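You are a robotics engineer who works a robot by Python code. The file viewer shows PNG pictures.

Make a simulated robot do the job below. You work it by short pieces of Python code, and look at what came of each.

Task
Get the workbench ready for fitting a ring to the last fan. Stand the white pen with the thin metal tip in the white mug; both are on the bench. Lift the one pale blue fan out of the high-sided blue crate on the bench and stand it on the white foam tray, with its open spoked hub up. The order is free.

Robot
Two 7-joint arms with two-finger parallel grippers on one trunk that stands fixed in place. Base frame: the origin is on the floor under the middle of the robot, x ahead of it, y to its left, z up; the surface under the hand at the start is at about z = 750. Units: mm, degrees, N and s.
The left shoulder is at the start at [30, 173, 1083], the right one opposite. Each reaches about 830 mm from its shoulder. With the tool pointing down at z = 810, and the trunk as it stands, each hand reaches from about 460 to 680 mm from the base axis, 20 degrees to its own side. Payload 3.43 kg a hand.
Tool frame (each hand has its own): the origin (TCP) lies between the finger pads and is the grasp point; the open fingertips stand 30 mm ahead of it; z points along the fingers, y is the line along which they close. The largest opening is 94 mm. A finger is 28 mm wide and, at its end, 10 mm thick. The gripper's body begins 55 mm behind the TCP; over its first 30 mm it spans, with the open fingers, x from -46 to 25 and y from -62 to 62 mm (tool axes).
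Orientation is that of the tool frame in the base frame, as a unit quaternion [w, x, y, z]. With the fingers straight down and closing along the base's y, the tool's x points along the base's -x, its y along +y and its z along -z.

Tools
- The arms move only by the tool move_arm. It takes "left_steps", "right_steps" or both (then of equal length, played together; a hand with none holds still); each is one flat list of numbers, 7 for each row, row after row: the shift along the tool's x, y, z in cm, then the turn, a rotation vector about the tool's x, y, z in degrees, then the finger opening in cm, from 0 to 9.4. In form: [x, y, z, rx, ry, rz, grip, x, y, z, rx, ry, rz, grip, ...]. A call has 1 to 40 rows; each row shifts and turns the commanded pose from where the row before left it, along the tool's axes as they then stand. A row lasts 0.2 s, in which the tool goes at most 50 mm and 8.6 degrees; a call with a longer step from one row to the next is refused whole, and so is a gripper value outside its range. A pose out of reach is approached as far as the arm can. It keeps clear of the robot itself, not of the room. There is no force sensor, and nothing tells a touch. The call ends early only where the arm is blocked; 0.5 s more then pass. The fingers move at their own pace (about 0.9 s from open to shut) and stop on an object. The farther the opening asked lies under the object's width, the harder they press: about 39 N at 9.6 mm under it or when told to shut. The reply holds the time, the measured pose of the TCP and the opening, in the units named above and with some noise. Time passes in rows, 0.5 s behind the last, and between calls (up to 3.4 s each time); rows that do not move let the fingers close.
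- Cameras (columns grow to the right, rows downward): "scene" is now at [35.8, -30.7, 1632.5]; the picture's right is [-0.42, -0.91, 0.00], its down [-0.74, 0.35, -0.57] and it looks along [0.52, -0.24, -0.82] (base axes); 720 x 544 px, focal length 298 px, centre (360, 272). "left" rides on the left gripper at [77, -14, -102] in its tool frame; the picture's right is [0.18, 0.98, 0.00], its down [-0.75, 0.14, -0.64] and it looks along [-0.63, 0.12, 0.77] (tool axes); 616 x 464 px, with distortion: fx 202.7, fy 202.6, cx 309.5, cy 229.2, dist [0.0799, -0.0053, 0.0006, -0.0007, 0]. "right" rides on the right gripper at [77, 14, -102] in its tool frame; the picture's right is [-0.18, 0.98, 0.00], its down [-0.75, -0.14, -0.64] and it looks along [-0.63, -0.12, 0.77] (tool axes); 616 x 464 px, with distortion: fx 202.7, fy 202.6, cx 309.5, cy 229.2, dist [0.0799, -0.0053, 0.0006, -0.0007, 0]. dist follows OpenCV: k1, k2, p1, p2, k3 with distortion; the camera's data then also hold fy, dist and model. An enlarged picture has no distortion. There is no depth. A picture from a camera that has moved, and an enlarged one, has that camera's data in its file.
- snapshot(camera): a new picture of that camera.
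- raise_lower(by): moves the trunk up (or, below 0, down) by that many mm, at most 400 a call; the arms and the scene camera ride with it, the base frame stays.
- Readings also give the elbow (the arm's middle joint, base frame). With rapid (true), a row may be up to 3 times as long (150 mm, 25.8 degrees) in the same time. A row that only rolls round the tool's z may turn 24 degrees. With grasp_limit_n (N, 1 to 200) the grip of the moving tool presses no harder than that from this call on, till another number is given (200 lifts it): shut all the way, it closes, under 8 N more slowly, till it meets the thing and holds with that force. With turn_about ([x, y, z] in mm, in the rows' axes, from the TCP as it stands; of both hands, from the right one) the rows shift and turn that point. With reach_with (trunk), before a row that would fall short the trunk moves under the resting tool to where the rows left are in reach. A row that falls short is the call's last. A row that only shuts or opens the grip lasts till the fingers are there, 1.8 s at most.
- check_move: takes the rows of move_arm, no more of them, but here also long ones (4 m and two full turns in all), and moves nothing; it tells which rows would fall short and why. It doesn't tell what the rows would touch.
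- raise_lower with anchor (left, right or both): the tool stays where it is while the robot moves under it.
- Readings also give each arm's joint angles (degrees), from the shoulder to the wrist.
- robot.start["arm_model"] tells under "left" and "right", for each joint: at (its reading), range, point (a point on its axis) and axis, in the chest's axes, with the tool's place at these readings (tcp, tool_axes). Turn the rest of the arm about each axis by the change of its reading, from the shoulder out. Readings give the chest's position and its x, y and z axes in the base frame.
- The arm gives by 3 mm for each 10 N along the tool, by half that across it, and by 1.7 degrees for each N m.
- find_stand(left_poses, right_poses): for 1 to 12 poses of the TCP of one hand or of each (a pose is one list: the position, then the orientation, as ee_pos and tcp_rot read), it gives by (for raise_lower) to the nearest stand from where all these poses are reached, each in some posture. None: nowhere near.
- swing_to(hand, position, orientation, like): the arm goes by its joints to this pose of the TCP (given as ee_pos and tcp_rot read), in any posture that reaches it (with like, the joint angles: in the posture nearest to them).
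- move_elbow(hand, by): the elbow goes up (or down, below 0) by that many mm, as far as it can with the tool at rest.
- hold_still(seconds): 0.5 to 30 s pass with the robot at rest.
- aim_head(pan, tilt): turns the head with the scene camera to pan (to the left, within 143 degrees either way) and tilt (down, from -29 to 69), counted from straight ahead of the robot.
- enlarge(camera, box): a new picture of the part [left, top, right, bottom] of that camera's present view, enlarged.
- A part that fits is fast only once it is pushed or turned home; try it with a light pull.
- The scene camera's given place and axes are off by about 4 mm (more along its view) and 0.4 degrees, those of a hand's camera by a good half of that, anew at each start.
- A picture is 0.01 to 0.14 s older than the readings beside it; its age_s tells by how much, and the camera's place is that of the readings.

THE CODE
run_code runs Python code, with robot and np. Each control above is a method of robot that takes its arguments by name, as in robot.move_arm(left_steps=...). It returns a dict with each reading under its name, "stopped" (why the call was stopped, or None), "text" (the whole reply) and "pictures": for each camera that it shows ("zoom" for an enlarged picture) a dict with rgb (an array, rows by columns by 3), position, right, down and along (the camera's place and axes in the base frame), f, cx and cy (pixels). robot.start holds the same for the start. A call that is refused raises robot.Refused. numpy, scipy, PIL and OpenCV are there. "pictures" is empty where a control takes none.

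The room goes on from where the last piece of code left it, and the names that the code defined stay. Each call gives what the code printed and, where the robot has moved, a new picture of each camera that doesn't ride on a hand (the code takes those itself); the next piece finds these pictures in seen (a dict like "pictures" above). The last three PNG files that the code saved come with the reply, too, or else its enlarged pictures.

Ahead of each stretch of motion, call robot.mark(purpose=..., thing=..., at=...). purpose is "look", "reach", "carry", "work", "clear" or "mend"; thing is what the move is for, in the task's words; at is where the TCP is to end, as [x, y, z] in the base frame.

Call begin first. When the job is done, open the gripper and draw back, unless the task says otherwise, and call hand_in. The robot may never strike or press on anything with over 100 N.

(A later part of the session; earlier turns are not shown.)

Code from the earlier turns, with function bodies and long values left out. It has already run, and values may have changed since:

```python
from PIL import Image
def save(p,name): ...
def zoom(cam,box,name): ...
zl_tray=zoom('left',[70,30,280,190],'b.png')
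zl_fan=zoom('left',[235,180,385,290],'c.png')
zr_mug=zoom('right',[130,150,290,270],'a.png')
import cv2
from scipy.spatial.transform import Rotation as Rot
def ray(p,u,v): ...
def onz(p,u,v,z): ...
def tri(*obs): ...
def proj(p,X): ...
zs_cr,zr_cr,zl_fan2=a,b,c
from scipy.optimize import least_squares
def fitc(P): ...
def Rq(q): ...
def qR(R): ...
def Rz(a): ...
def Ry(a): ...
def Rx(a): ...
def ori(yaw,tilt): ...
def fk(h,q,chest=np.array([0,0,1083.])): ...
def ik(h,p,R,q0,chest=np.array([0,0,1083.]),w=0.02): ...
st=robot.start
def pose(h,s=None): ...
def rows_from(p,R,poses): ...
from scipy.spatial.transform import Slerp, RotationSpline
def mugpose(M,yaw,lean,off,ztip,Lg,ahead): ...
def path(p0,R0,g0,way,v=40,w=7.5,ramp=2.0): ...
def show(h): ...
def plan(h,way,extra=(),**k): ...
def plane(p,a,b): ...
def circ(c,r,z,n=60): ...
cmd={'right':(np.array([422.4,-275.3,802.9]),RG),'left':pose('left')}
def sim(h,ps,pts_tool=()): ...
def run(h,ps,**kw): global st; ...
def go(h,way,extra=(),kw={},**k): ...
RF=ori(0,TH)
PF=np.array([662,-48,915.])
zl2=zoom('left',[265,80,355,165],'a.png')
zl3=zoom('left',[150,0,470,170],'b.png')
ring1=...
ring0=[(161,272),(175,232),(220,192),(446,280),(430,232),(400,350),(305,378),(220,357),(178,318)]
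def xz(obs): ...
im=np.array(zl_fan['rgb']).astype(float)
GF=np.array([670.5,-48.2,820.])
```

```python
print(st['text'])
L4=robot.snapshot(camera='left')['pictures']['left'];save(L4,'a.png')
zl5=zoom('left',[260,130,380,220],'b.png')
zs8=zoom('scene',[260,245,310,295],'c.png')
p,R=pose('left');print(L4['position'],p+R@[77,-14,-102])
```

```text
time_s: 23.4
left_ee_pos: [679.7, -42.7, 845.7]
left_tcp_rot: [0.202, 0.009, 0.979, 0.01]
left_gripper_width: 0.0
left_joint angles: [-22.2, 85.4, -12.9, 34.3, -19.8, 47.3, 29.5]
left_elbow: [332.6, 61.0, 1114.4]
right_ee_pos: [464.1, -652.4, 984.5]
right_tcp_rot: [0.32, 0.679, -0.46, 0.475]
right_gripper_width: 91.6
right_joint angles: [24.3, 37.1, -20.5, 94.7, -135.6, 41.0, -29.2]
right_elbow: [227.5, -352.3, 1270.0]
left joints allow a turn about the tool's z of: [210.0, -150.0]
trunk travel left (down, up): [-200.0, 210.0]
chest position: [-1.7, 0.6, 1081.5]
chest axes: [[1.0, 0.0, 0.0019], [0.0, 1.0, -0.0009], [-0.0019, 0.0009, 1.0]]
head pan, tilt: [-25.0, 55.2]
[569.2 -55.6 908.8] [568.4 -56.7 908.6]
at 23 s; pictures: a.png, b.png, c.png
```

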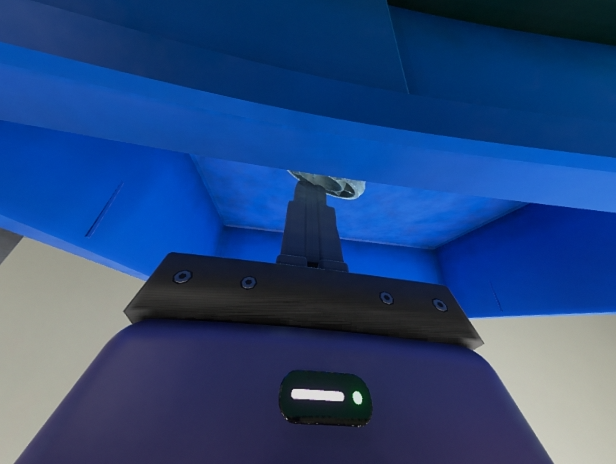

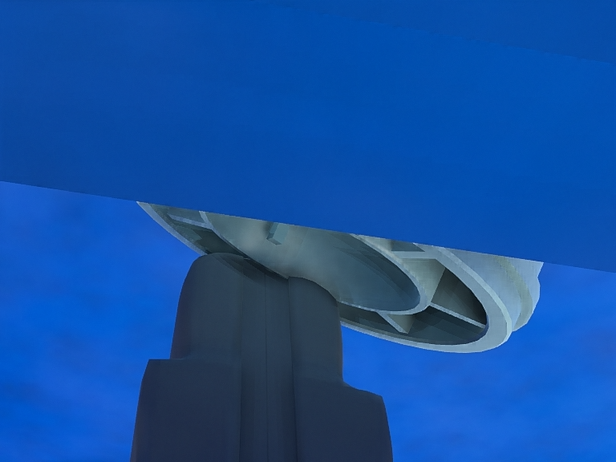

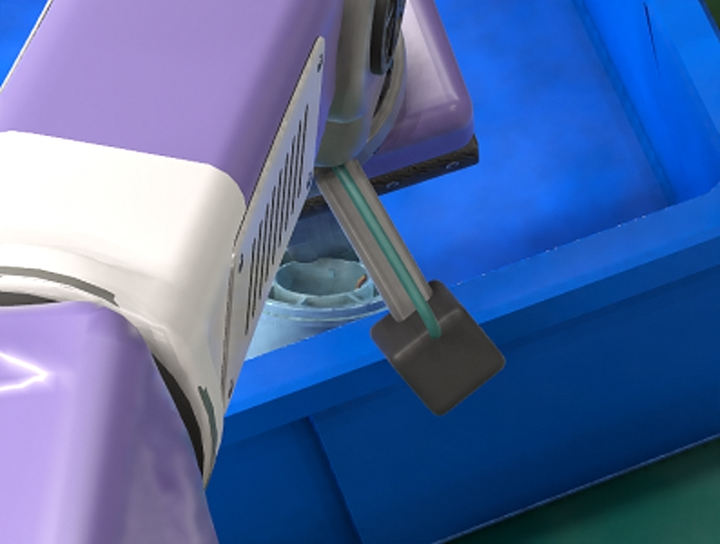

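```python
o1=[(137,202),(165,230),(195,252),(345,326),(400,343),(460,352),(500,345),(512,325),(495,293),(455,256)]
o2=[(267,280),(290,258),(330,255)]
def cfit(x):
    c=x[:3];n=np.array([np.tan(np.radians(x[3])),np.tan(np.radians(x[4])),1]);n/=np.linalg.norm(n);r=[]
    for u,v in o1:
        o,d=ray(zl5,u,v);P_=o+d*((c-o)@n)/(d@n);r.append(np.linalg.norm(P_-c)-25.2)
    return r
for x0 in ([675,-45,820,20,-5],[665,-45,815,10,-10]):
    s=least_squares(cfit,x0);print(s.x,np.abs(s.fun).max())
    c=s.x[:3];n=np.array([np.tan(np.radians(s.x[3])),np.tan(np.radians(s.x[4])),1]);n/=np.linalg.norm(n);print('base centre',c-65*n)
p,R=pose('left');print([p+R@[x,y,30] for x in (14,-14) for y in (-10,10)])
print(np.round(np.array(rows_from(PF,RF,path(PF,RF,82,[(GF,RF,80)],v=22,ramp=2.5))).reshape(-1,7),2).tolist())
```

```text
[667.2 -37.  824.6  26.2 -18.9] 0.166254655891386
base centre [639.8 -17.9 768.8]
[667.2 -37.  824.6  26.2 -18.9] 0.1662546768946349
base centre [639.8 -17.9 768.8]
[array([678.6, -51.9, 812.4]), array([678.9, -31.9, 812.9]), array([704.3, -52.5, 823.5]), array([704.6, -32.5, 823.9])]
[[0.12, -0.0, 0.41, 0.0, 0.0, 0.0, 8.19], [0.35, -0.0, 1.22, 0.0, 0.0, 0.0, 8.16], [0.55, -0.0, 1.94, 0.0, 0.0, 0.0, 8.12], [0.58, -0.0, 2.04, 0.0, 0.0, 0.0, 8.08], [0.55, -0.0, 1.94, 0.0, 0.0, 0.0, 8.04], [0.35, -0.0, 1.22, 0.0, 0.0, 0.0, 8.01], [0.12, -0.0, 0.41, 0.0, 0.0, 0.0, 8.0]]
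at 23 s; pictures: none, as the robot has not moved
```

```python
robot.mark(purpose='mend',thing='pale blue fan in the blue crate',at=[657.,-30.,900.])
go('left',[(np.array([669,-42,840.]),RF,0),(np.array([665,-35,849.]),RF,0)],v=8,ramp=1.5)
zl6=zoom('left',[240,110,400,230],'a.png')
zs9=zoom('scene',[260,245,310,295],'b.png')
```

```text
6 rows; err [ 1.1 -0.2 -0.1] [ 0.3 -0.3  0.2]
left [666.1 -35.2 848.9] z [ 36.4  -0.5 -93.2] x [-93.2   0.3 -36.4] w 0.0 q [-22.5, 79.4, -12.6, 45.4, -19.0, 43.3, 30.2] elbow [333.8, 74.6, 1146.8] chest [1.3, -0.3, 1080.6] stopped None t 24.9
at 25 s; pictures: scene, a.png, b.png
```

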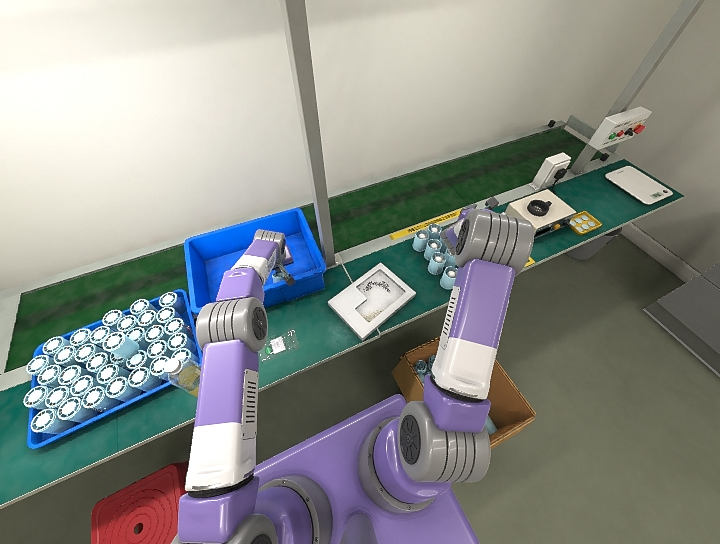

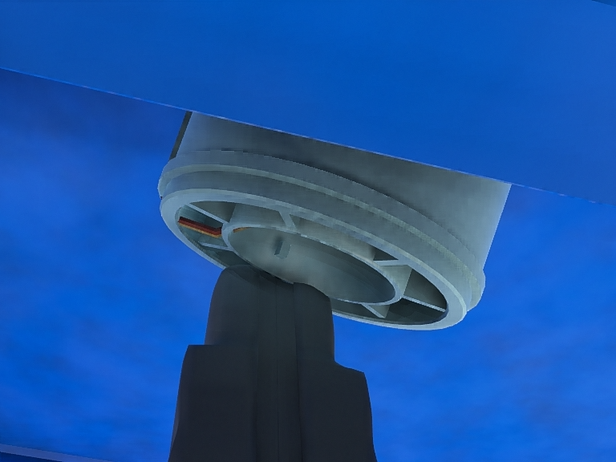

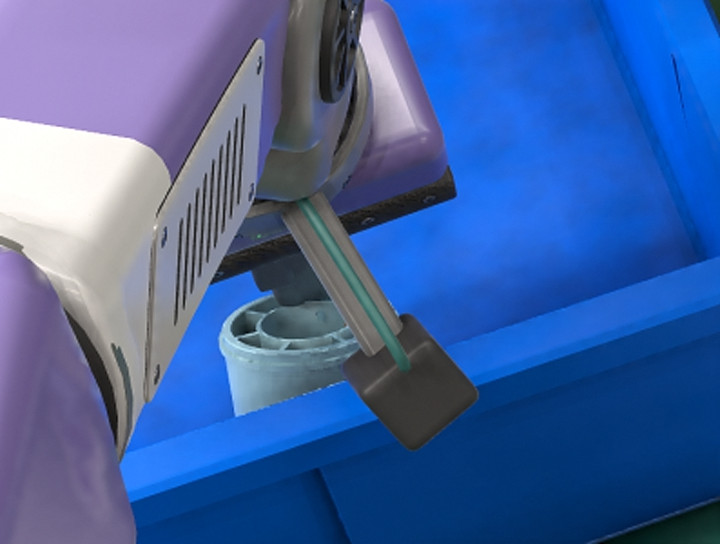

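```python
L6=robot.snapshot(camera='left')['pictures']['left'];save(L6,'a.png')
zl7=zoom('left',[280,150,350,205],'b.png')
zs10=zoom('scene',[220,200,340,310],'c.png')
o1=[(161,205),(175,238),(215,266),(340,316),(400,329),(445,328),(467,312),(450,283),(400,248),(330,216),(260,196),(200,188),(172,193)]
def fanfit(pic,o1,x0):
    def cf(x):
        c=x[:3];n=np.array([np.tan(np.radians(x[3])),np.tan(np.radians(x[4])),1]);n/=np.linalg.norm(n);r=[]
        for u,v in o1:
            o,d=ray(pic,u,v);P_=o+d*((c-o)@n)/(d@n);r.append(np.linalg.norm(P_-c)-25.2)
        return r
    s=least_squares(cf,x0);x=s.x;n=np.array([np.tan(np.radians(x[3])),np.tan(np.radians(x[4])),1]);n/=np.linalg.norm(n)
    print(x,np.abs(s.fun).max().round(2),'tilt',np.degrees(np.arccos(n[2])).round(1),'base',x[:3]-65*n);return x[:3],n
c,n=fanfit(zl6,o1,[655,-30,820,20,-10])
p,R=pose('left');print([(p+R@[x,y,30],((p+R@[x,y,30]-c)@n).round(1)) for x in (14,-14) for y in (-10,10)])
print('rim inner',onz(zl6,0,68,868),onz(zl6,615,203,868),' before',onz(zl5,0,181,868),onz(zl5,615,271,868))
```

```text
[649.9 -32.2 828.   28.4 -12.6] 0.47 tilt 30.4 base [619.5 -19.6 771.9]
[(array([663.9, -45.3, 815.9]), np.float64(-1.3)), (array([664. , -25.3, 815.8]), np.float64(-5.2)), (array([690. , -45.4, 826.1]), np.float64(19.6)), (array([690.1, -25.4, 826. ]), np.float64(15.8))]
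rim inner [593.4 -63.7 868. ] [594.7 -19.2 868. ]  before [614.  -64.5 868. ] [613.9 -29.2 868. ]
at 25 s; pictures: a.png, b.png, c.png
```

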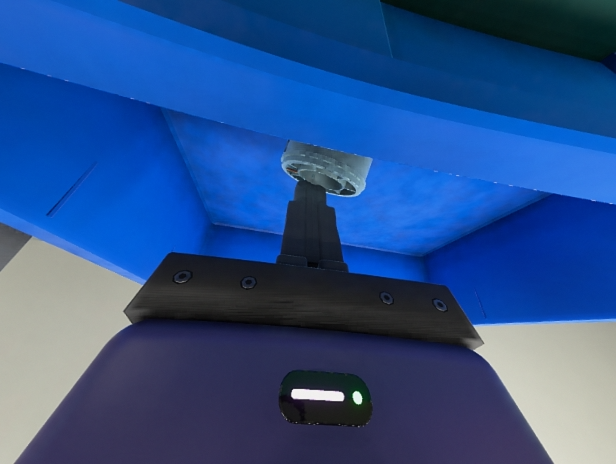

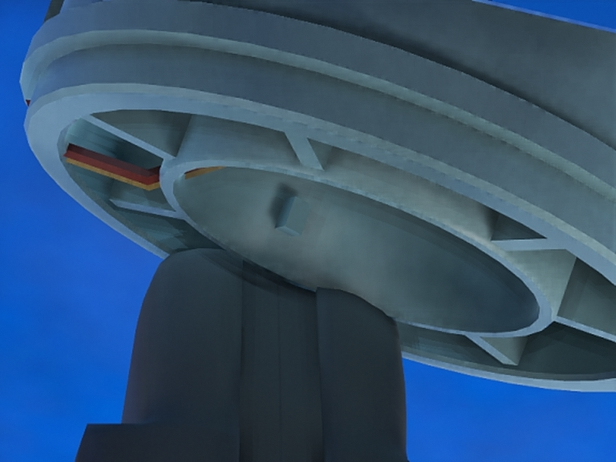

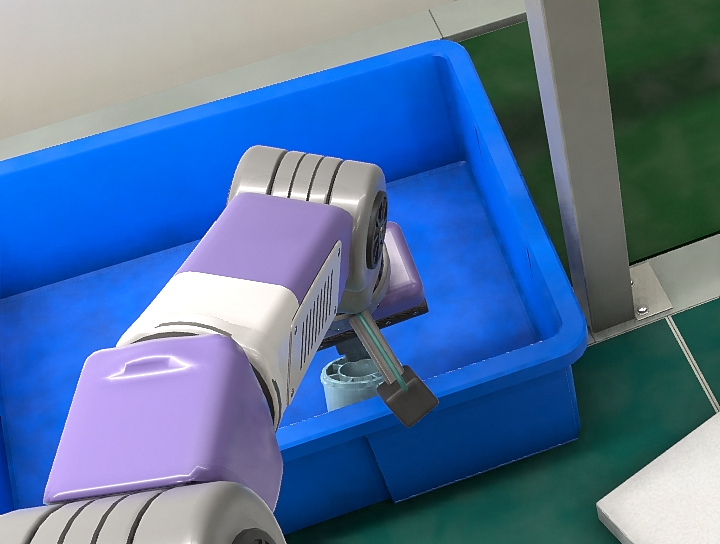

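```python
go('left',[(np.array([665,-35,863.]),RF,0)],v=4,ramp=1)
zl8=zoom('left',[240,100,400,220],'a.png')
zs11=zoom('scene',[260,245,310,295],'b.png')
```

```text
5 rows; err [-0.1  0.6 -0.9] [ 0.2 -0.1  0.1]
left [664.9 -34.4 862.1] z [ 36.   -0.4 -93.3] x [-93.3   0.1 -36. ] w 0.0 q [-22.9, 77.8, -12.4, 46.0, -18.8, 44.5, 29.9] elbow [331.6, 75.6, 1154.3] chest [1.5, -0.3, 1080.6] stopped None t 26.1
at 26 s; pictures: scene, a.png, b.png
```

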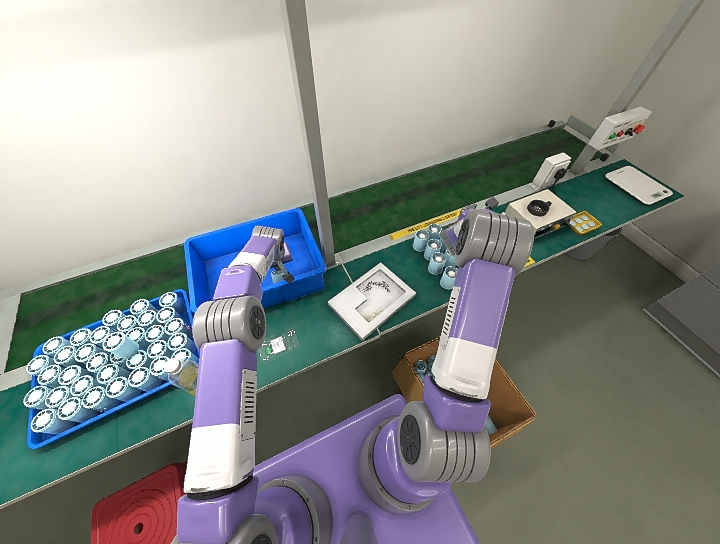

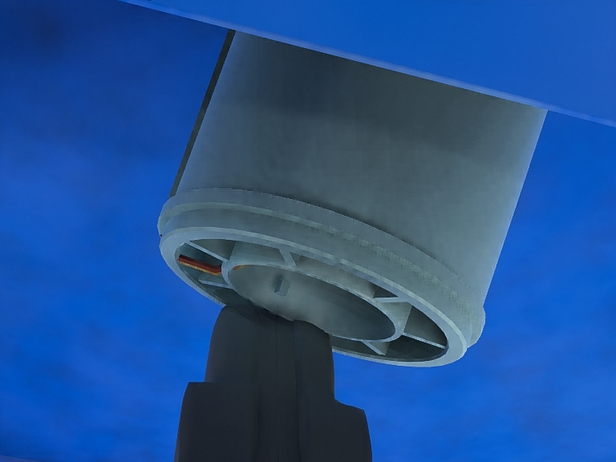

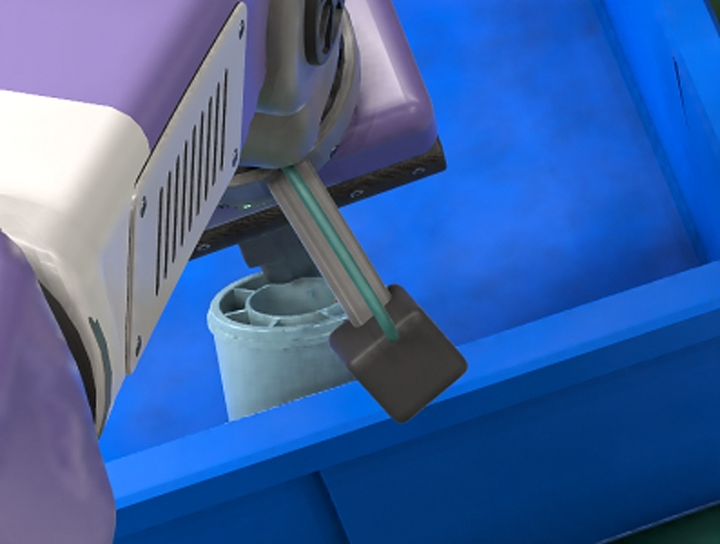

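```python
zl9=zoom('left',[280,150,350,205],'a.png')
d=np.abs(np.array(zl9['rgb']).astype(int)-np.array(zl7['rgb']).astype(int)).mean(2);print(d.mean())
zl10=zoom('left',[265,100,385,205],'b.png')
zs12=zoom('scene',[268,258,298,288],'c.png')
print(zl10['position'],zl10['f'])
```

```text
7.434047103689959
[554.2 -47.4 928.2] 921.3
at 26 s; pictures: a.png, b.png, c.png
```

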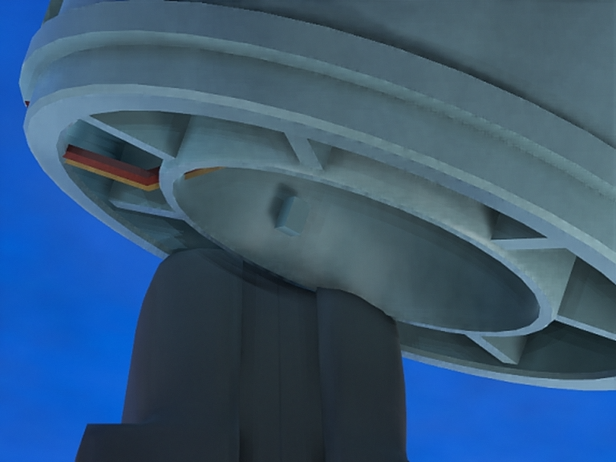

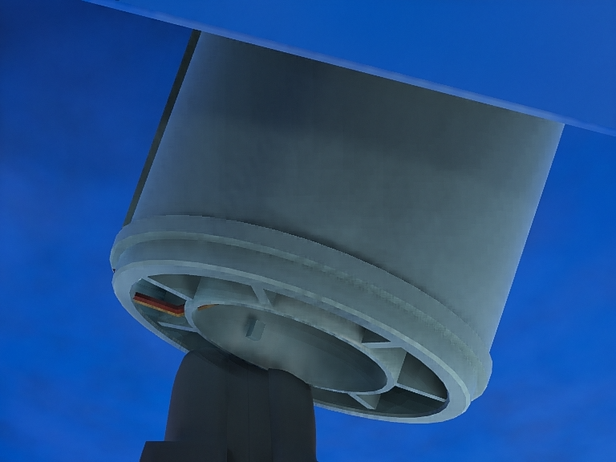

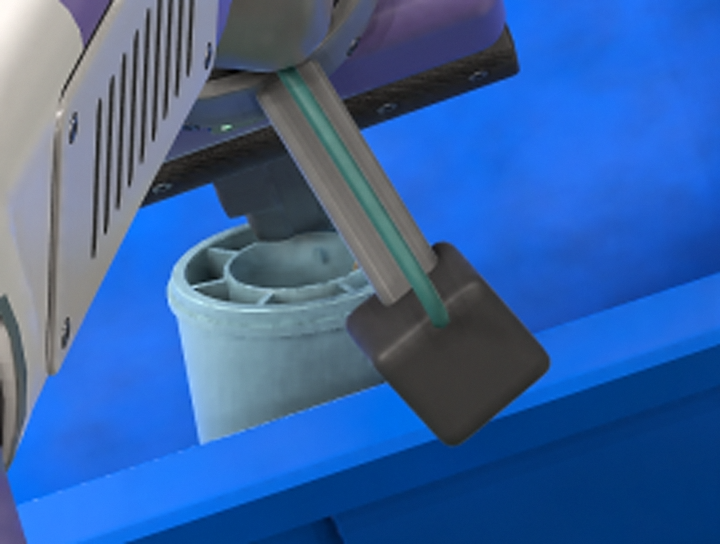

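```python
ringp=[(113,283),(125,308),(155,333),(183,349),(318,404),(365,417),(415,423),(450,418),(469,401),(455,372),(410,337),(350,306),(280,279),(210,264),(160,260),(125,267)]
c,n=fanfit(zl10,ringp,[650,-32,840,28,-12])
o,n1=plane(zl10,(201,32),(131,220));o,n2=plane(zl10,(564,125),(489,350))
ax=np.cross(n1,n2);ax/=np.linalg.norm(ax)*np.sign(ax[2]);print('axis by sides',ax*100,'by ring',n*100,np.degrees(np.arccos(ax@n)))
print('radius by sides',(c-o)@n1,(c-o)@n2)
# tool pose belonging to this picture
p,R=pose('left');print(p+R@[77,-14,-102],zl10['position'])
camR=np.c_[zl10['right'],zl10['down'],zl10['along']]
tR=np.c_[[0.18,0.98,0.0],[-0.75,0.14,-0.64],[-0.63,0.12,0.77]]
c_t=R.T@(c-p);n_t=R.T@n;print('in tool',c_t,n_t*100)
# height of the like fans on the bench
for z in (810,815,820):
    print(z,fitc([onz(zr_mug,u,v,z) for u,v in [(438,146),(447,124),(478,114),(505,128),(515,155),(503,176),(478,182),(450,170)]]))
print(fitc([onz(zr_mug,u,v,752) for u,v in [(458,92),(470,73),(492,67),(517,76),(531,95),(533,112)]]))
```

```text
[647.2 -30.4 840.4  28.9 -12.8] 0.69 tilt 30.8 base [616.4 -17.8 784.6]
axis by sides [ 43.1 -19.9  88. ] by ring [ 47.4 -19.5  85.9] 2.761077946837217
radius by sides -25.6321913254753 25.324969502444503
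[556.3 -47.9 929.6] [554.2 -47.4 928.2]
in tool [24.3  4.  13.8] [-75.1 -19.7 -63. ]
810 (array([ 427.6, -552.5]), np.float64(25.008199591437243), np.float64(0.8518488925376424))
815 (array([ 425.1, -550.6]), np.float64(24.73589776662742), np.float64(0.8425735343985821))
820 (array([ 422.7, -548.7]), np.float64(24.463595941807338), np.float64(0.8332981762492544))
(array([ 423.5, -548.8]), np.float64(26.41371130300275), np.float64(0.14257886071486325))
at 26 s; pictures: none, as the robot has not moved
```

```python
nw=(ax+n)/np.linalg.norm(ax+n);n_t=R.T@nw;c_t=np.array([23.,4,14.5]);H=67.
def upright(R_,n_t):
    v=R_@n_t;a=np.cross(v,[0,0,1.]);return Rot.from_rotvec(a/np.linalg.norm(a)*np.arccos(v[2])).as_matrix()@R_
RU=upright(RF,n_t);print(RU*100)
def tcp_for(base,R_): return np.array(base)-R_@(c_t-H*n_t)
e1=np.cross(n_t,[0,1,0]);e1/=np.linalg.norm(e1);e2=np.cross(n_t,e1)
aa=np.linspace(0,2*np.pi,24)
fanpts=np.array([c_t-h*n_t+26.5*(np.cos(a)*e1+np.sin(a)*e2) for h in np.linspace(0,H,8) for a in aa])
cr,cd,ca=[np.array(x) for x in ([0.18,0.98,0.0],[-0.75,0.14,-0.64],[-0.63,0.12,0.77])]
campts=np.array([np.array([77,-14,-102])+i*cr+j*cd+k*ca for i in (-23,0,23) for j in (-23,0,23) for k in (3,-25)])
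bodypts=np.array([[x,y,z] for x in (25,-46) for y in (-62,0,62) for z in (-55,-85)]+[[50*np.cos(a),50*np.sin(a),z] for a in aa for z in (-90,-130)])
def wall(P_):
    dx=np.maximum(np.maximum(577-P_[:,0],P_[:,0]-596),0);dz=np.maximum(P_[:,2]-869,0);dy=np.maximum(-175-P_[:,1],0)
    return np.sqrt(dx**2+dz**2+dy**2).min()
p0=cmd['left'][0]
RT=Rz(-22)@RU
TB=np.array([498,-202,771.])
sl=Slerp([0,1],Rot.from_matrix([RF,RU]))
wayA=[(p0+[13,0,16],sl(0.15).as_matrix(),0),(tcp_for([655,-30,850],sl(0.7).as_matrix()),sl(0.7).as_matrix(),0),(tcp_for([640,-45,895],RU),RU,0)]
wayB=[(tcp_for([560,-130,900],Rz(-12)@RU),Rz(-12)@RU,0),(tcp_for([505,-195,850],Rz(-21)@RU),Rz(-21)@RU,0),(tcp_for(TB+[0,0,22],RT),RT,0)]
psF=path(p0,RF,0,wayA+wayB,v=20,w=4.5,ramp=4)
print(len(psF))
for p1,R1_,g in psF:
    print(p1,'base',p1+R1_@(c_t-H*n_t),'clear',[round(wall(p1+X@R1_.T)) for X in (fanpts,campts,bodypts)],'camlow',round((p1+campts@R1_.T)[:,2].min()))
print(robot.check_move(left_steps=rows_from(p0,RF,psF))['text'])
```

```text
[[-66.8   4.8  74.3]
 [-11.7  97.9 -16.9]
 [-73.5 -19.9 -64.8]]
26
[666.8 -35.  864.7] base [620.7 -17.9 784.3] clear [1, 49, 46] camlow 908
[672.3 -35.  869.6] base [628.  -18.7 788.1] clear [8, 49, 52] camlow 911
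[678.  -35.  879.2] base [637.2 -20.3 795.6] clear [17, 51, 60] camlow 915
[677.7 -34.9 893.4] base [642.1 -22.5 807. ] clear [21, 58, 66] camlow 921
[676.6 -34.8 909.8] base [647.2 -25.1 820.8] clear [26, 65, 74] camlow 928
[674.8 -34.7 926.9] base [651.8 -27.7 835.8] clear [30, 74, 84] camlow 936
[672.  -34.7 945.8] base [655.4 -30.5 853.2] clear [33, 84, 95] camlow 946
[665.3 -36.4 964.1] base [654.1 -34.3 870.6] clear [32, 96, 107] camlow 957
[655.3 -39.6 980.6] base [648.8 -39.4 886.6] clear [32, 109, 119] camlow 967
[640.1 -46.1 989.7] base [635.7 -47.6 895.6] clear [30, 122, 125] camlow 973
[625.  -58.3 991.5] base [620.5 -60.4 897.4] clear [28, 132, 127] camlow 974
[611.5 -72.6 992.5] base [607.1 -74.5 898.4] clear [29, 141, 129] camlow 975
[598.9 -87.6 993.3] base [594.4 -89.1 899.2] clear [30, 149, 131] camlow 976
[ 586.6 -102.9  993.7] base [ 582.1 -103.8  899.6] clear [31, 158, 134] camlow 977
[ 574.3 -118.1  994. ] base [ 569.8 -118.6  899.9] clear [31, 166, 137] camlow 977
[ 561.6 -133.1  993.9] base [ 557.1 -133.3  899.8] clear [31, 175, 141] camlow 977
[ 549.2 -147.7  989.9] base [ 544.7 -147.8  895.8] clear [27, 182, 141] camlow 973
[ 537.7 -161.7  982.6] base [ 533.1 -161.6  888.5] clear [26, 186, 139] camlow 966
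[ 526.9 -174.8  972.7] base [ 522.4 -174.5  878.6] clear [30, 189, 136] camlow 956
[ 517.2 -186.5  960.4] base [ 512.7 -186.2  866.3] clear [39, 192, 131] camlow 943
[ 509.7 -195.3  944.7] base [ 505.2 -194.8  850.6] clear [48, 192, 124] camlow 928
[ 505.7 -199.4  926. ] base [ 501.2 -198.9  831.9] clear [53, 191, 115] camlow 909
[ 503.6 -201.5  909.1] base [ 499. -201.  815.] clear [56, 190, 109] camlow 892
[ 502.7 -202.3  896.9] base [ 498.2 -201.8  802.8] clear [57, 188, 100] camlow 880
[ 502.5 -202.5  889.6] base [ 498.  -202.   795.5] clear [57, 187, 94] camlow 873
[ 502.5 -202.5  887.1] base [ 498. -202.  793.] clear [57, 187, 92] camlow 870
every row is in reach
at 26 s; pictures: scene
```

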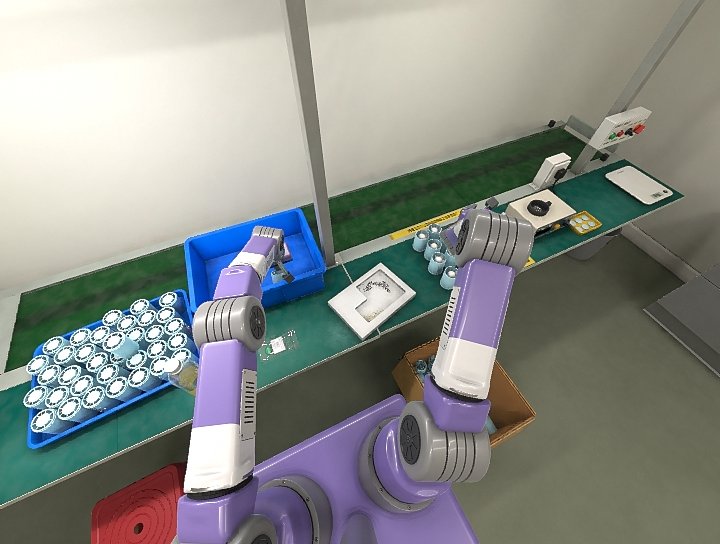

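```python
robot.mark(purpose='carry',thing='pale blue fan',at=[float(x) for x in tcp_for(TB,RT)])
go('left',wayA,v=18,w=4,ramp=3)
zl11=zoom('left',[265,100,385,205],'a.png')
L11=robot.snapshot(camera='left')['pictures']['left'];save(L11,'b.png')
zl12=zoom('left',[250,40,410,205],'c.png')
```

```text
12 rows; err [ 1.2 -1.4 -0. ] [0.  0.1 0.2]
left [645.6 -45.2 989.1] z [ 74.2 -16.9 -64.9] x [-66.8 -11.3 -73.5] w 0.0 q [-43.3, 56.6, -33.6, 86.8, -19.8, 0.6, 46.7] elbow [251.1, 57.0, 1284.8] chest [1.2, -0.4, 1080.6] stopped None t 28.8
at 29 s; pictures: scene, a.png, b.png, c.png
```

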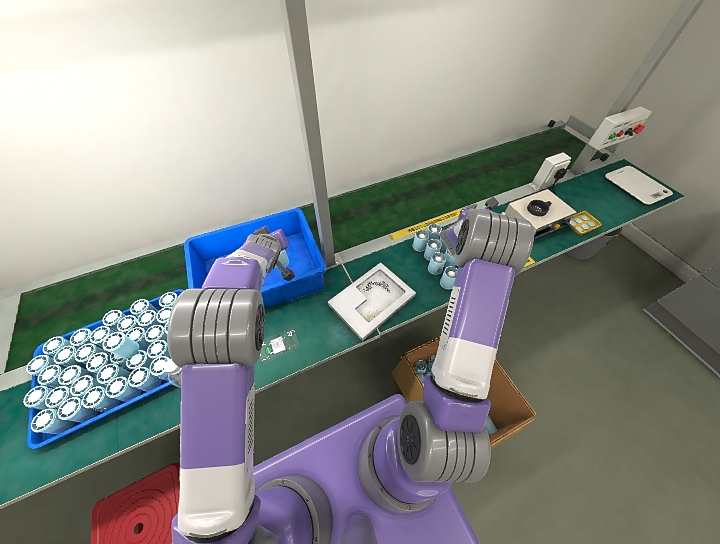

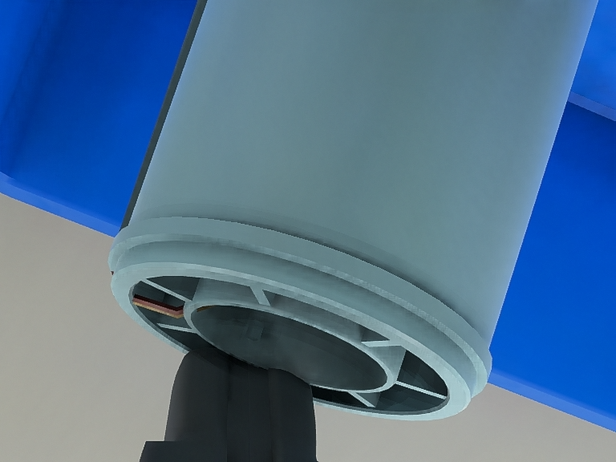

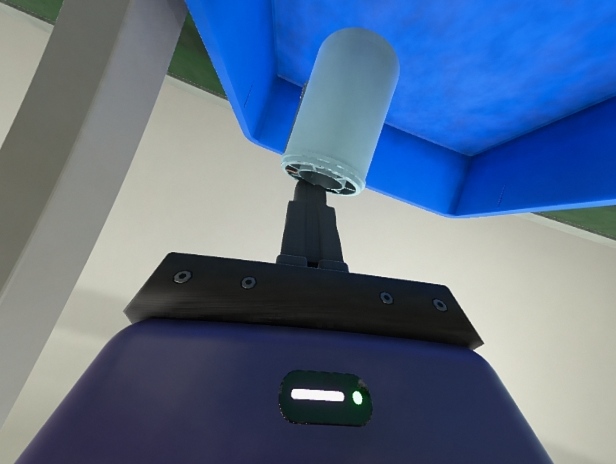

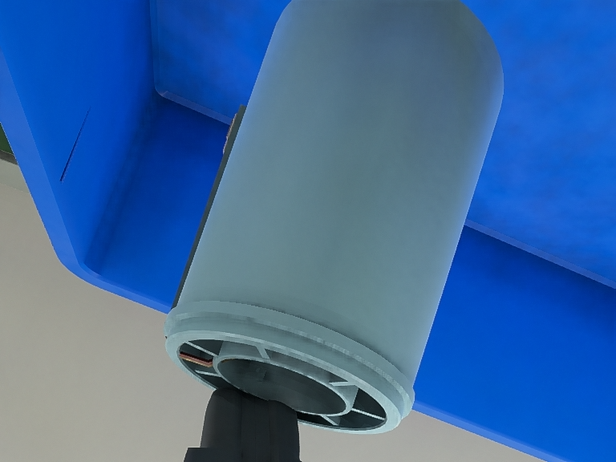

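```python
zl13=zoom('left',[270,15,420,205],'a.png')
print({k:v for k,v in zl13.items() if k!='rgb'})
ringp=[(112,284),(125,310),(155,334),(183,350),(318,403),(365,415),(415,420),(450,416),(469,400),(455,372),(410,338),(350,308),(280,281),(210,266),(160,262),(125,269)]
c,n=fanfit(zl11,ringp,[640,-45,960,0,0])
o,n1=plane(zl11,(207,0),(131,222));o,n2=plane(zl11,(597,2),(490,350))
ax=np.cross(n1,n2);ax/=np.linalg.norm(ax)*np.sign(ax[2]);print('axis by sides',ax*100,'by ring',n*100,(c-o)@n1,(c-o)@n2)
p,R=pose('left');print(p+R@[77,-14,-102],zl11['position'])
im=np.array(zl13['rgb']).copy()
for h,col in ((63,(255,0,0)),(67,(0,255,0)),(71,(255,255,0))):
    a1=np.cross(ax,[0,1,0]);a1/=np.linalg.norm(a1);a2=np.cross(ax,a1)
    for u,v in proj(zl13,np.array([c-h*ax+25.4*(np.cos(a)*a1+np.sin(a)*a2) for a in np.linspace(0,6.28,60)])): cv2.circle(im,(int(u),int(v)),1,col,-1)
Image.fromarray(cv2.resize(im,None,fx=1.6,fy=1.6)).save('a.png')
for yw in (-10,-22,-32):
    RT=Rz(yw)@RU
    wayB=[(tcp_for([560,-130,898],Rz(yw*.55)@RU),Rz(yw*.55)@RU,0),(tcp_for([505,-195,850],Rz(yw*.95)@RU),Rz(yw*.95)@RU,0),(tcp_for(TB+[0,0,18],RT),RT,0)]
    ps=path(*cmd['left'],0,wayB,v=20,w=4.5,ramp=4);print(yw,robot.check_move(left_steps=rows_from(*cmd['left'],ps))['text'])
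    q=np.array(st['left_joint angles'],float)
    for i,(p1,R1_,g) in enumerate(ps):
        q,e=ik('left',p1,R1_,q,w=0.05)
        if i%3==2: print('  ',q,round(e,1))
```

```text
{'position': array([ 516.7,  -47.8, 1002.8]), 'right': array([-0.1,  0.9, -0.3]), 'down': array([0. , 0.3, 0.9]), 'along': array([ 1. ,  0.1, -0.1]), 'f': 531.7, 'cx': 217.7, 'cy': 524.1, 'age_s': 0.029}
[640.5 -44.  965.1   1.6   0.6] 0.48 tilt 1.7 base [638.6 -44.7 900.1]
axis by sides [ -1.8   2.1 100. ] by ring [  2.9   1.  100. ] -25.310519129874773 25.842123897626486
[ 517.7  -50.3 1001.4] [ 516.7  -47.8 1002.8]
-10 every row is in reach
   [-47.   56.7 -35.5  89.6 -18.7  -0.9  47.7] 0.0
   [-55.2  57.2 -38.5  94.5 -16.4  -2.7  49.5] 0.0
   [-63.   58.6 -40.6  97.7 -13.8  -3.6  51.3] 0.0
   [-68.9  63.4 -41.6  99.2 -10.4  -6.1  53.6] 0.0
   [-71.4  71.  -41.8  99.3  -6.7 -11.   55.6] 0.0
   [-71.2  76.3 -41.7  98.4  -4.4 -14.3  56.7] 0.0
-22 every row is in reach
   [-45.8  56.1 -34.1  89.7 -19.7  -1.3  46.7] 0.0
   [-51.   54.7 -33.8  95.  -20.   -4.1  46.2] 0.0
   [-55.9  54.3 -33.   98.7 -20.1  -6.3  45.7] 0.0
   [-59.7  57.6 -32.3 100.6 -19.  -10.5  45.6] 0.0
   [-61.3  64.6 -32.5 101.  -16.4 -17.   45.7] 0.0
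   [-61.   69.9 -32.8 100.1 -14.3 -21.   45.8] 0.0
-32 every row is in reach
   [-44.8  55.5 -32.8  89.8 -20.6  -1.5  45.9] 0.0
   [-47.   52.8 -29.4  95.2 -23.4  -4.7  43.6] 0.0
   [-48.5  51.2 -25.1  98.7 -26.4  -7.1  41.5] 0.0
   [-49.6  53.7 -22.2 100.5 -28.2 -11.3  40. ] 0.0
   [-50.4  60.3 -22.4 100.7 -27.1 -18.1  38.6] 0.0
   [-50.4  65.5 -23.4  99.8 -25.1 -22.4  37.9] 0.0
at 29 s; pictures: scene, a.png
```

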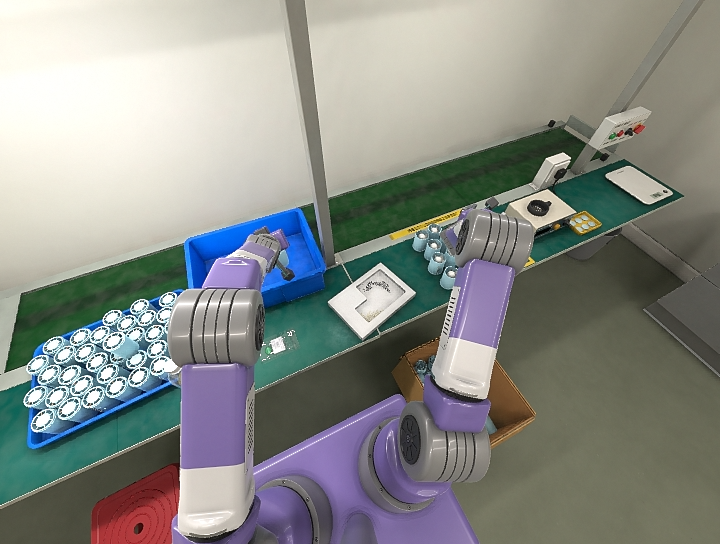

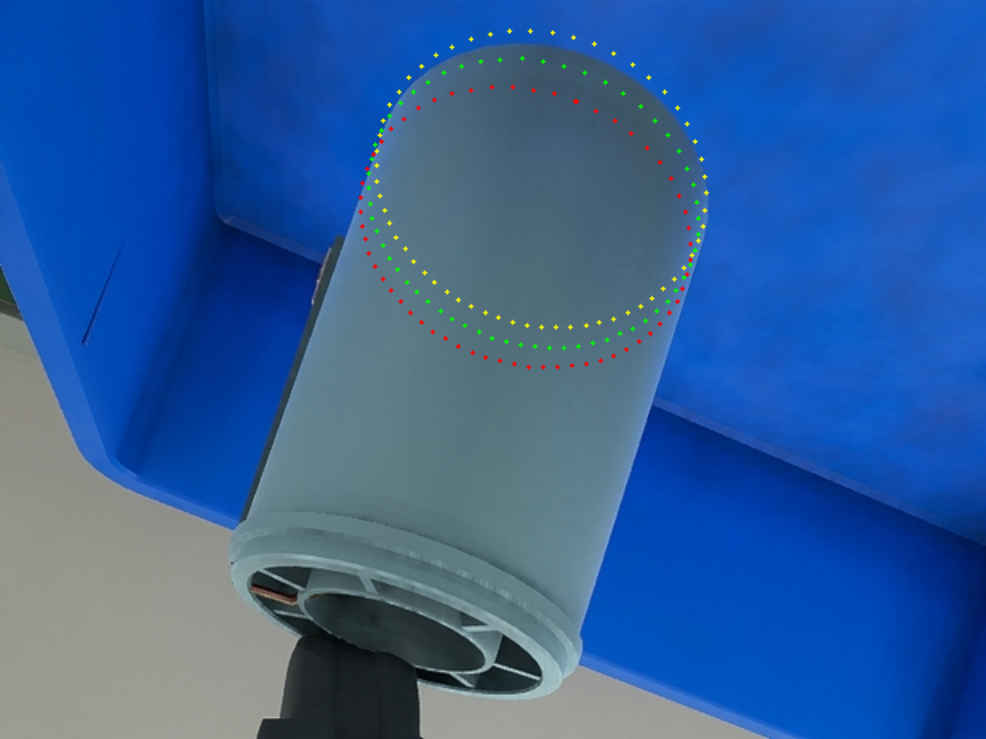

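```python
n_t=cmd['left'][1].T@np.array([0.003,0.015,1]);n_t/=np.linalg.norm(n_t)
RU=upright(RU,n_t);yw=-22;RT=Rz(yw)@RU
TB=np.array([498,-201,770.5])
wayB=[(tcp_for([560,-130,898],Rz(yw*.55)@RU),Rz(yw*.55)@RU,0),(tcp_for([505,-195,850],Rz(yw*.95)@RU),Rz(yw*.95)@RU,0),(tcp_for(TB+[0,0,15],RT),RT,0)]
go('left',wayB,v=20,w=4.5,ramp=4)
zl14=zoom('left',[270,15,420,205],'a.png')
L14=robot.snapshot(camera='left')['pictures']['left'];save(L14,'b.png')
zs14=zoom('scene',[315,245,425,345],'c.png')
```

```text
19 rows; err [ 1.   2.  -0.3] [ 0.2 -0.1  0.1]
left [ 503.3 -199.9  879.3] z [ 63.1 -42.9 -64.6] x [-65.4  15.2 -74.1] w 0.0 q [-61.6, 71.1, -33.8, 100.2, -14.0, -21.8, 45.9] elbow [198.0, -53.8, 1244.4] chest [0.5, -0.2, 1082.3] stopped None t 33.0
at 33 s; pictures: scene, a.png, b.png, c.png
```

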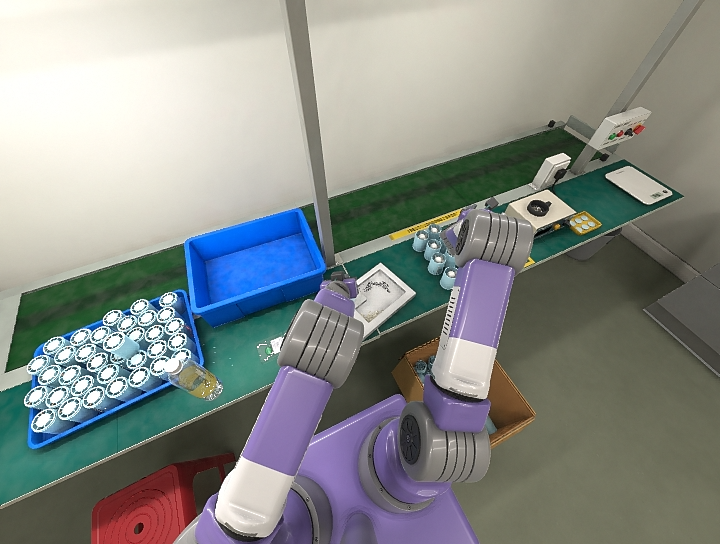

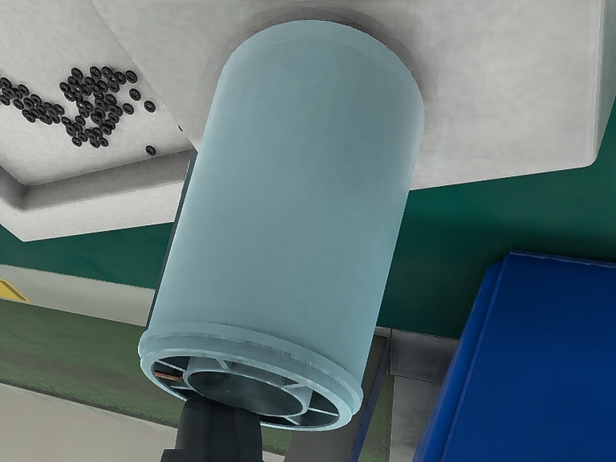

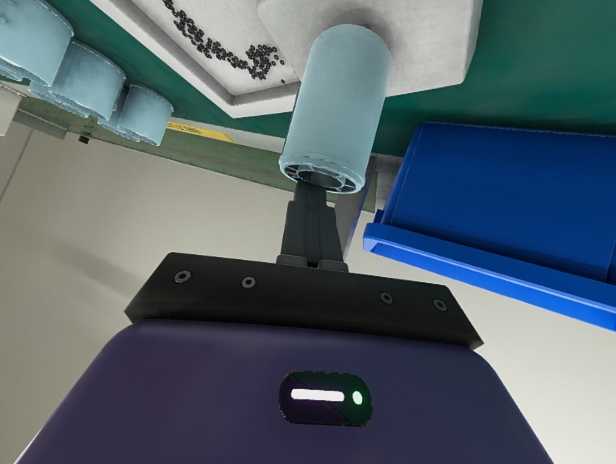

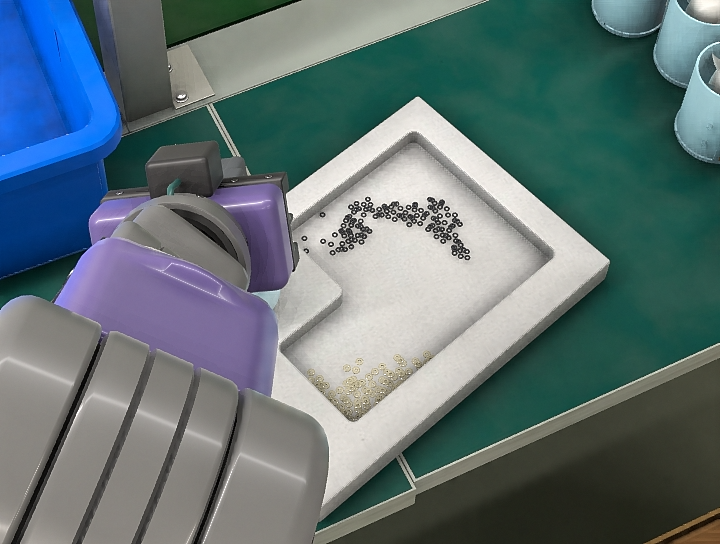

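```python
zl15=zoom('left',[265,100,385,205],'a.png')
zl16=zoom('left',[220,0,490,130],'b.png')
print(zl14['position'])
```

```text
[ 381.8 -157.1  890.4]
at 33 s; pictures: a.png, b.png
```

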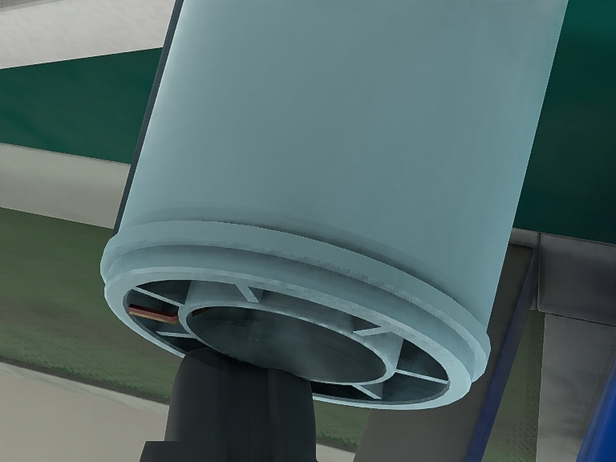

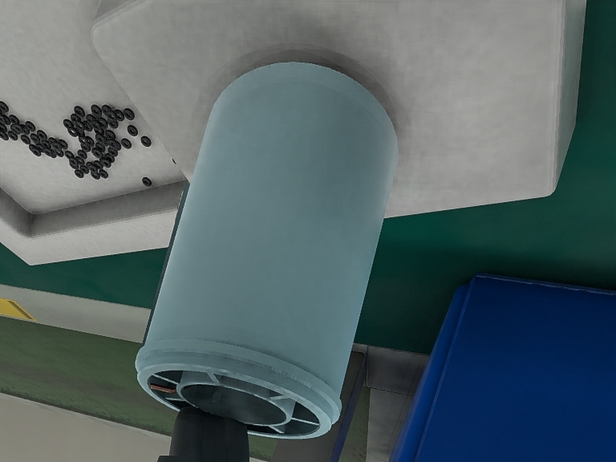

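```python
ringp=[(106,291),(120,317),(150,340),(182,356),(315,398),(360,406),(410,409),(448,404),(469,385),(455,360),(410,329),(350,301),(280,280),(210,269),(160,268),(120,275)]
c,n=fanfit(zl15,ringp,[500,-200,855,0,0])
o,n1=plane(zl15,(183,0),(119,228));o,n2=plane(zl15,(568,0),(487,333))
ax=np.cross(n1,n2);ax/=np.linalg.norm(ax)*np.sign(ax[2]);print('axis by sides',ax*100,'by ring',n*100,(c-o)@n1,(c-o)@n2)
basep=[(217,90),(232,56),(262,31),(305,19),(350,26),(392,51),(419,88)]
def cyl(x,Hh):
    c=x[:3];n=np.array([x[3],x[4],1]);n/=np.linalg.norm(n);r=[]
    for u,v in ringp:
        o,d=ray(zl15,u,v);P_=o+d*((c-o)@n)/(d@n);r.append((np.linalg.norm(P_-c)-25.2)*.5)
    b=c-Hh*n
    for u,v in basep:
        o,d=ray(zl14,u,v);P_=o+d*((b-o)@n)/(d@n);r.append(np.linalg.norm(P_-b)-25.4)
    for nn in (n1,n2):
        for h in (8,45): r.append(2*(abs((c-h*n-o)@nn)-25.4))
    return r
for Hh in (64,66,68):
    s=least_squares(cyl,[*c,0,0],args=(Hh,));nn=np.array([s.x[3],s.x[4],1]);print(Hh,s.x[:3],s.x[3:]*100,'base',s.x[:3]-Hh*nn,round(s.cost,2))
print('c4',onz(zl16,553,195,770.5),'r5',onz(zl16,90,33,770.5),'c1',onz(zl16,29,265,770.5))
print(tri((zl16,553,195),(zl_tray,571,367)),tri((zl16,29,265),(zl_tray,232,401)))
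```

```text
[ 498.6 -200.3  853.1    2.3    3. ] 0.41 tilt 3.8 base [ 496.  -203.7  788.3]
axis by sides [-0.8  7.5 99.7] by ring [ 3.9  5.3 99.8] -25.707154730935102 25.850673870093846
64 [ 495.9 -199.3  853.9] [4.9 4.7] base [ 492.8 -202.3  789.9] 6.0
66 [ 497.4 -199.8  853.5] [4.3 5. ] base [ 494.5 -203.2  787.5] 1.85
68 [ 498.8 -200.3  853.1] [3.7 5.4] base [ 496.3 -204.   785.1] 0.9
c4 [ 519.6 -140.5  770.5] r5 [ 476.2 -264.   770.5] c1 [ 591.4 -377.6  770.5]
(array([ 522. , -139.7,  768.2]), array([0.5, 0.5])) (array([ 586.6, -370.7,  773.7]), array([1.3, 1.3]))
at 33 s; pictures: none, as the robot has not moved
```

```python
p0,R0_=cmd['left'];nn=np.array([0.033,0.055,1]);nn/=np.linalg.norm(nn)
n_t=R0_.T@nn;b_t=R0_.T@(np.array([496.2,-204,785.5])-p0)
R1_=upright(R0_,n_t)
p1=np.array([498,-202,769.3])-R1_@b_t
pmid=np.array([498,-202,775.])-R1_@b_t
print(p0,p1)
go('left',[(pmid,R1_,0),(p1,R1_,0)],v=4,w=1.5,ramp=2)
zl17=zoom('left',[220,0,490,130],'a.png')
zl18=zoom('left',[265,100,385,205],'b.png')
```

```text
[ 502.3 -201.9  879.6] [ 501.  -205.   863.6]
7 rows; err [ 0.5 -0.7  3.3] [ 0.2 -0.5 -0. ]
left [ 501.5 -205.7  866.9] z [ 65.7 -39.6 -64.2] x [-62.6  18.8 -75.6] w 0.0 q [-65.0, 75.3, -36.5, 98.9, -10.2, -21.6, 44.9] elbow [185.7, -71.2, 1232.0] chest [0.1, 0.0, 1082.4] stopped None t 34.5
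at 35 s; pictures: scene, a.png, b.png
```

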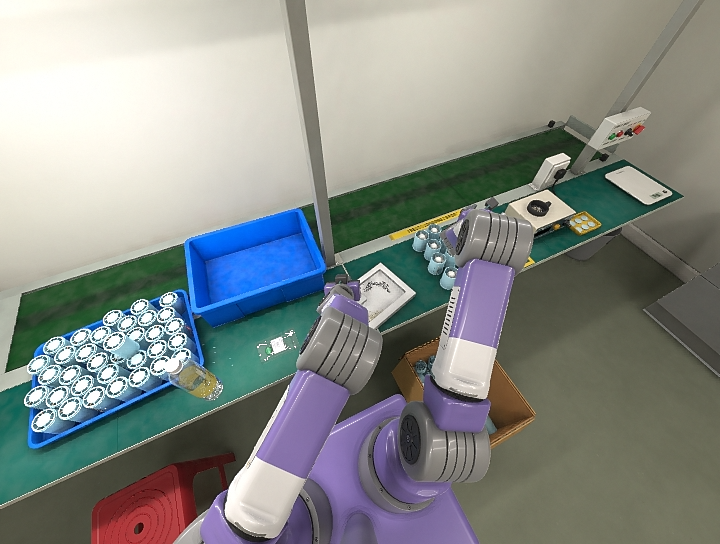

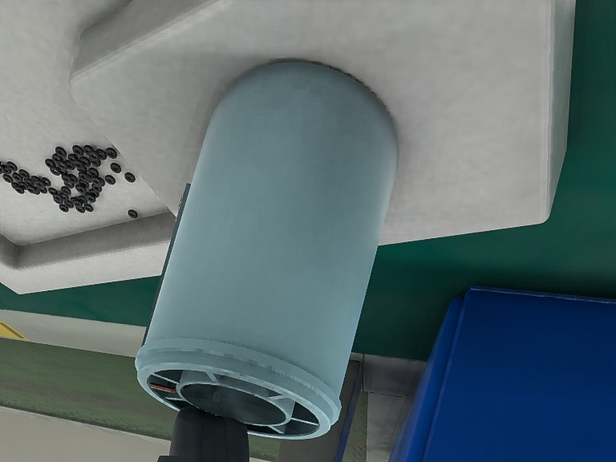

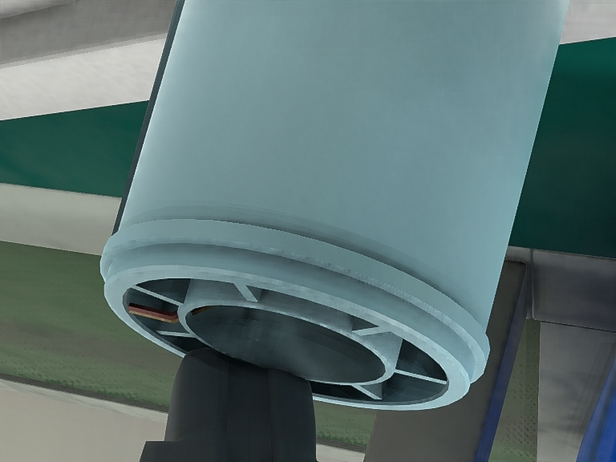

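```python
p0,R0_=cmd['left']
robot.mark(purpose='clear',thing='pale blue fan',at=[450.,-165.,985.])
pu=p0+[0,0,2.5]
run('left',[(pu,R0_,0),(pu,R0_,7),(pu,R0_,7),(pu+[0,0,2],R0_,7),(pu+[0,0,5],R0_,7),(pu+[0,0,8],R0_,7)])
zl19=zoom('left',[220,0,490,130],'a.png')
zl20=zoom('left',[265,100,385,205],'b.png')
```

```text
6 rows; err [-1.  -0.3 -1.4] [-0.2  0.2  0. ]
left [ 500.  -205.3  872.7] z [ 65.1 -38.7 -65.3] x [-63.4  19.4 -74.8] w 0.0 q [-65.1, 74.1, -36.3, 99.0, -10.6, -20.0, 44.8] elbow [185.5, -66.0, 1236.9] chest [0.5, -0.1, 1082.3] stopped None t 40.8
at 41 s; pictures: scene, a.png, b.png
```

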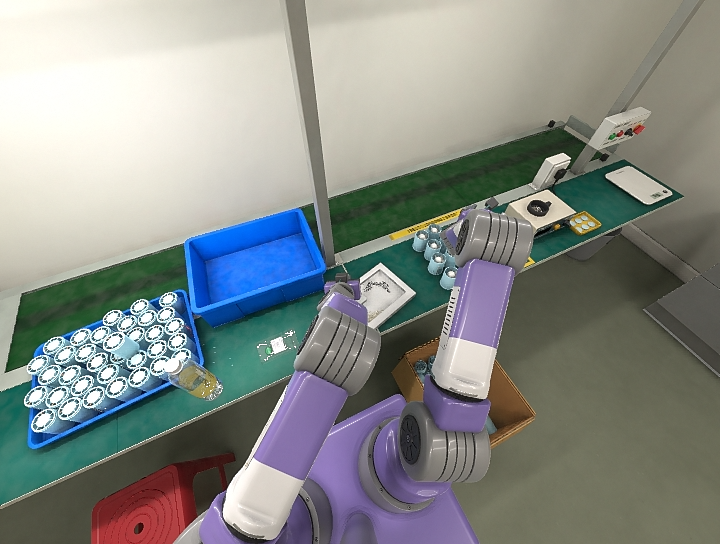

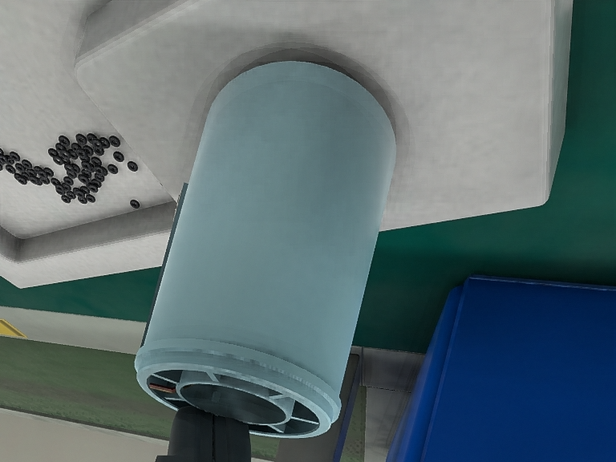

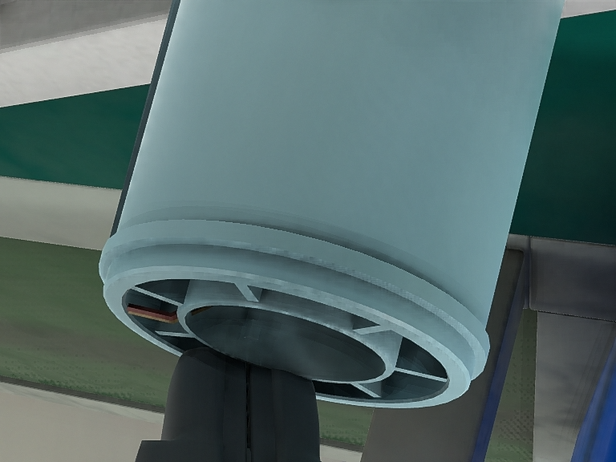

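```python
print(st['text'][-400:])
p0,R0_=cmd['left']
pd=p0-[0,0,8.3]
robot.mark(purpose='mend',thing='pale blue fan',at=[float(x) for x in pd])
run('left',[(p0-[0,0,3],R0_,7),(p0-[0,0,6.3],R0_,7),(pd,R0_,7),(pd,R0_,18)],grasp_limit_n=200)
zl21=zoom('left',[220,0,490,130],'a.png')
zl22=zoom('left',[265,100,385,205],'b.png')
```

```text
t: [0.32, 0.679, -0.459, 0.476]
right_gripper_width: 91.6
right_joint angles: [24.3, 37.2, -20.5, 94.7, -135.7, 41.1, -29.0]
right_elbow: [226.4, -350.4, 1269.6]
left joints allow a turn about the tool's z of: [70.0, -290.0]
trunk travel left (down, up): [-200.0, 210.0]
chest position: [0.5, -0.1, 1082.3]
chest axes: [[1.0, 0.0, 0.0], [0.0, 1.0, 0.0], [0.0, 0.0, 1.0]]
head pan, tilt: [-25.0, 55.2]
4 rows; err [-1.3 -0.1  3.2] [ 0.1 -0.3 -0.3]
left [ 499.7 -205.1  869. ] z [ 65.5 -39.4 -64.5] x [-63.1  18.6 -75.3] w 17.7 q [-65.9, 75.6, -37.6, 98.9, -12.0, -21.4, 48.0] elbow [178.4, -74.1, 1226.9] chest [-0.5, 0.4, 1083.6] stopped None t 42.6
at 43 s; pictures: scene, a.png, b.png
```

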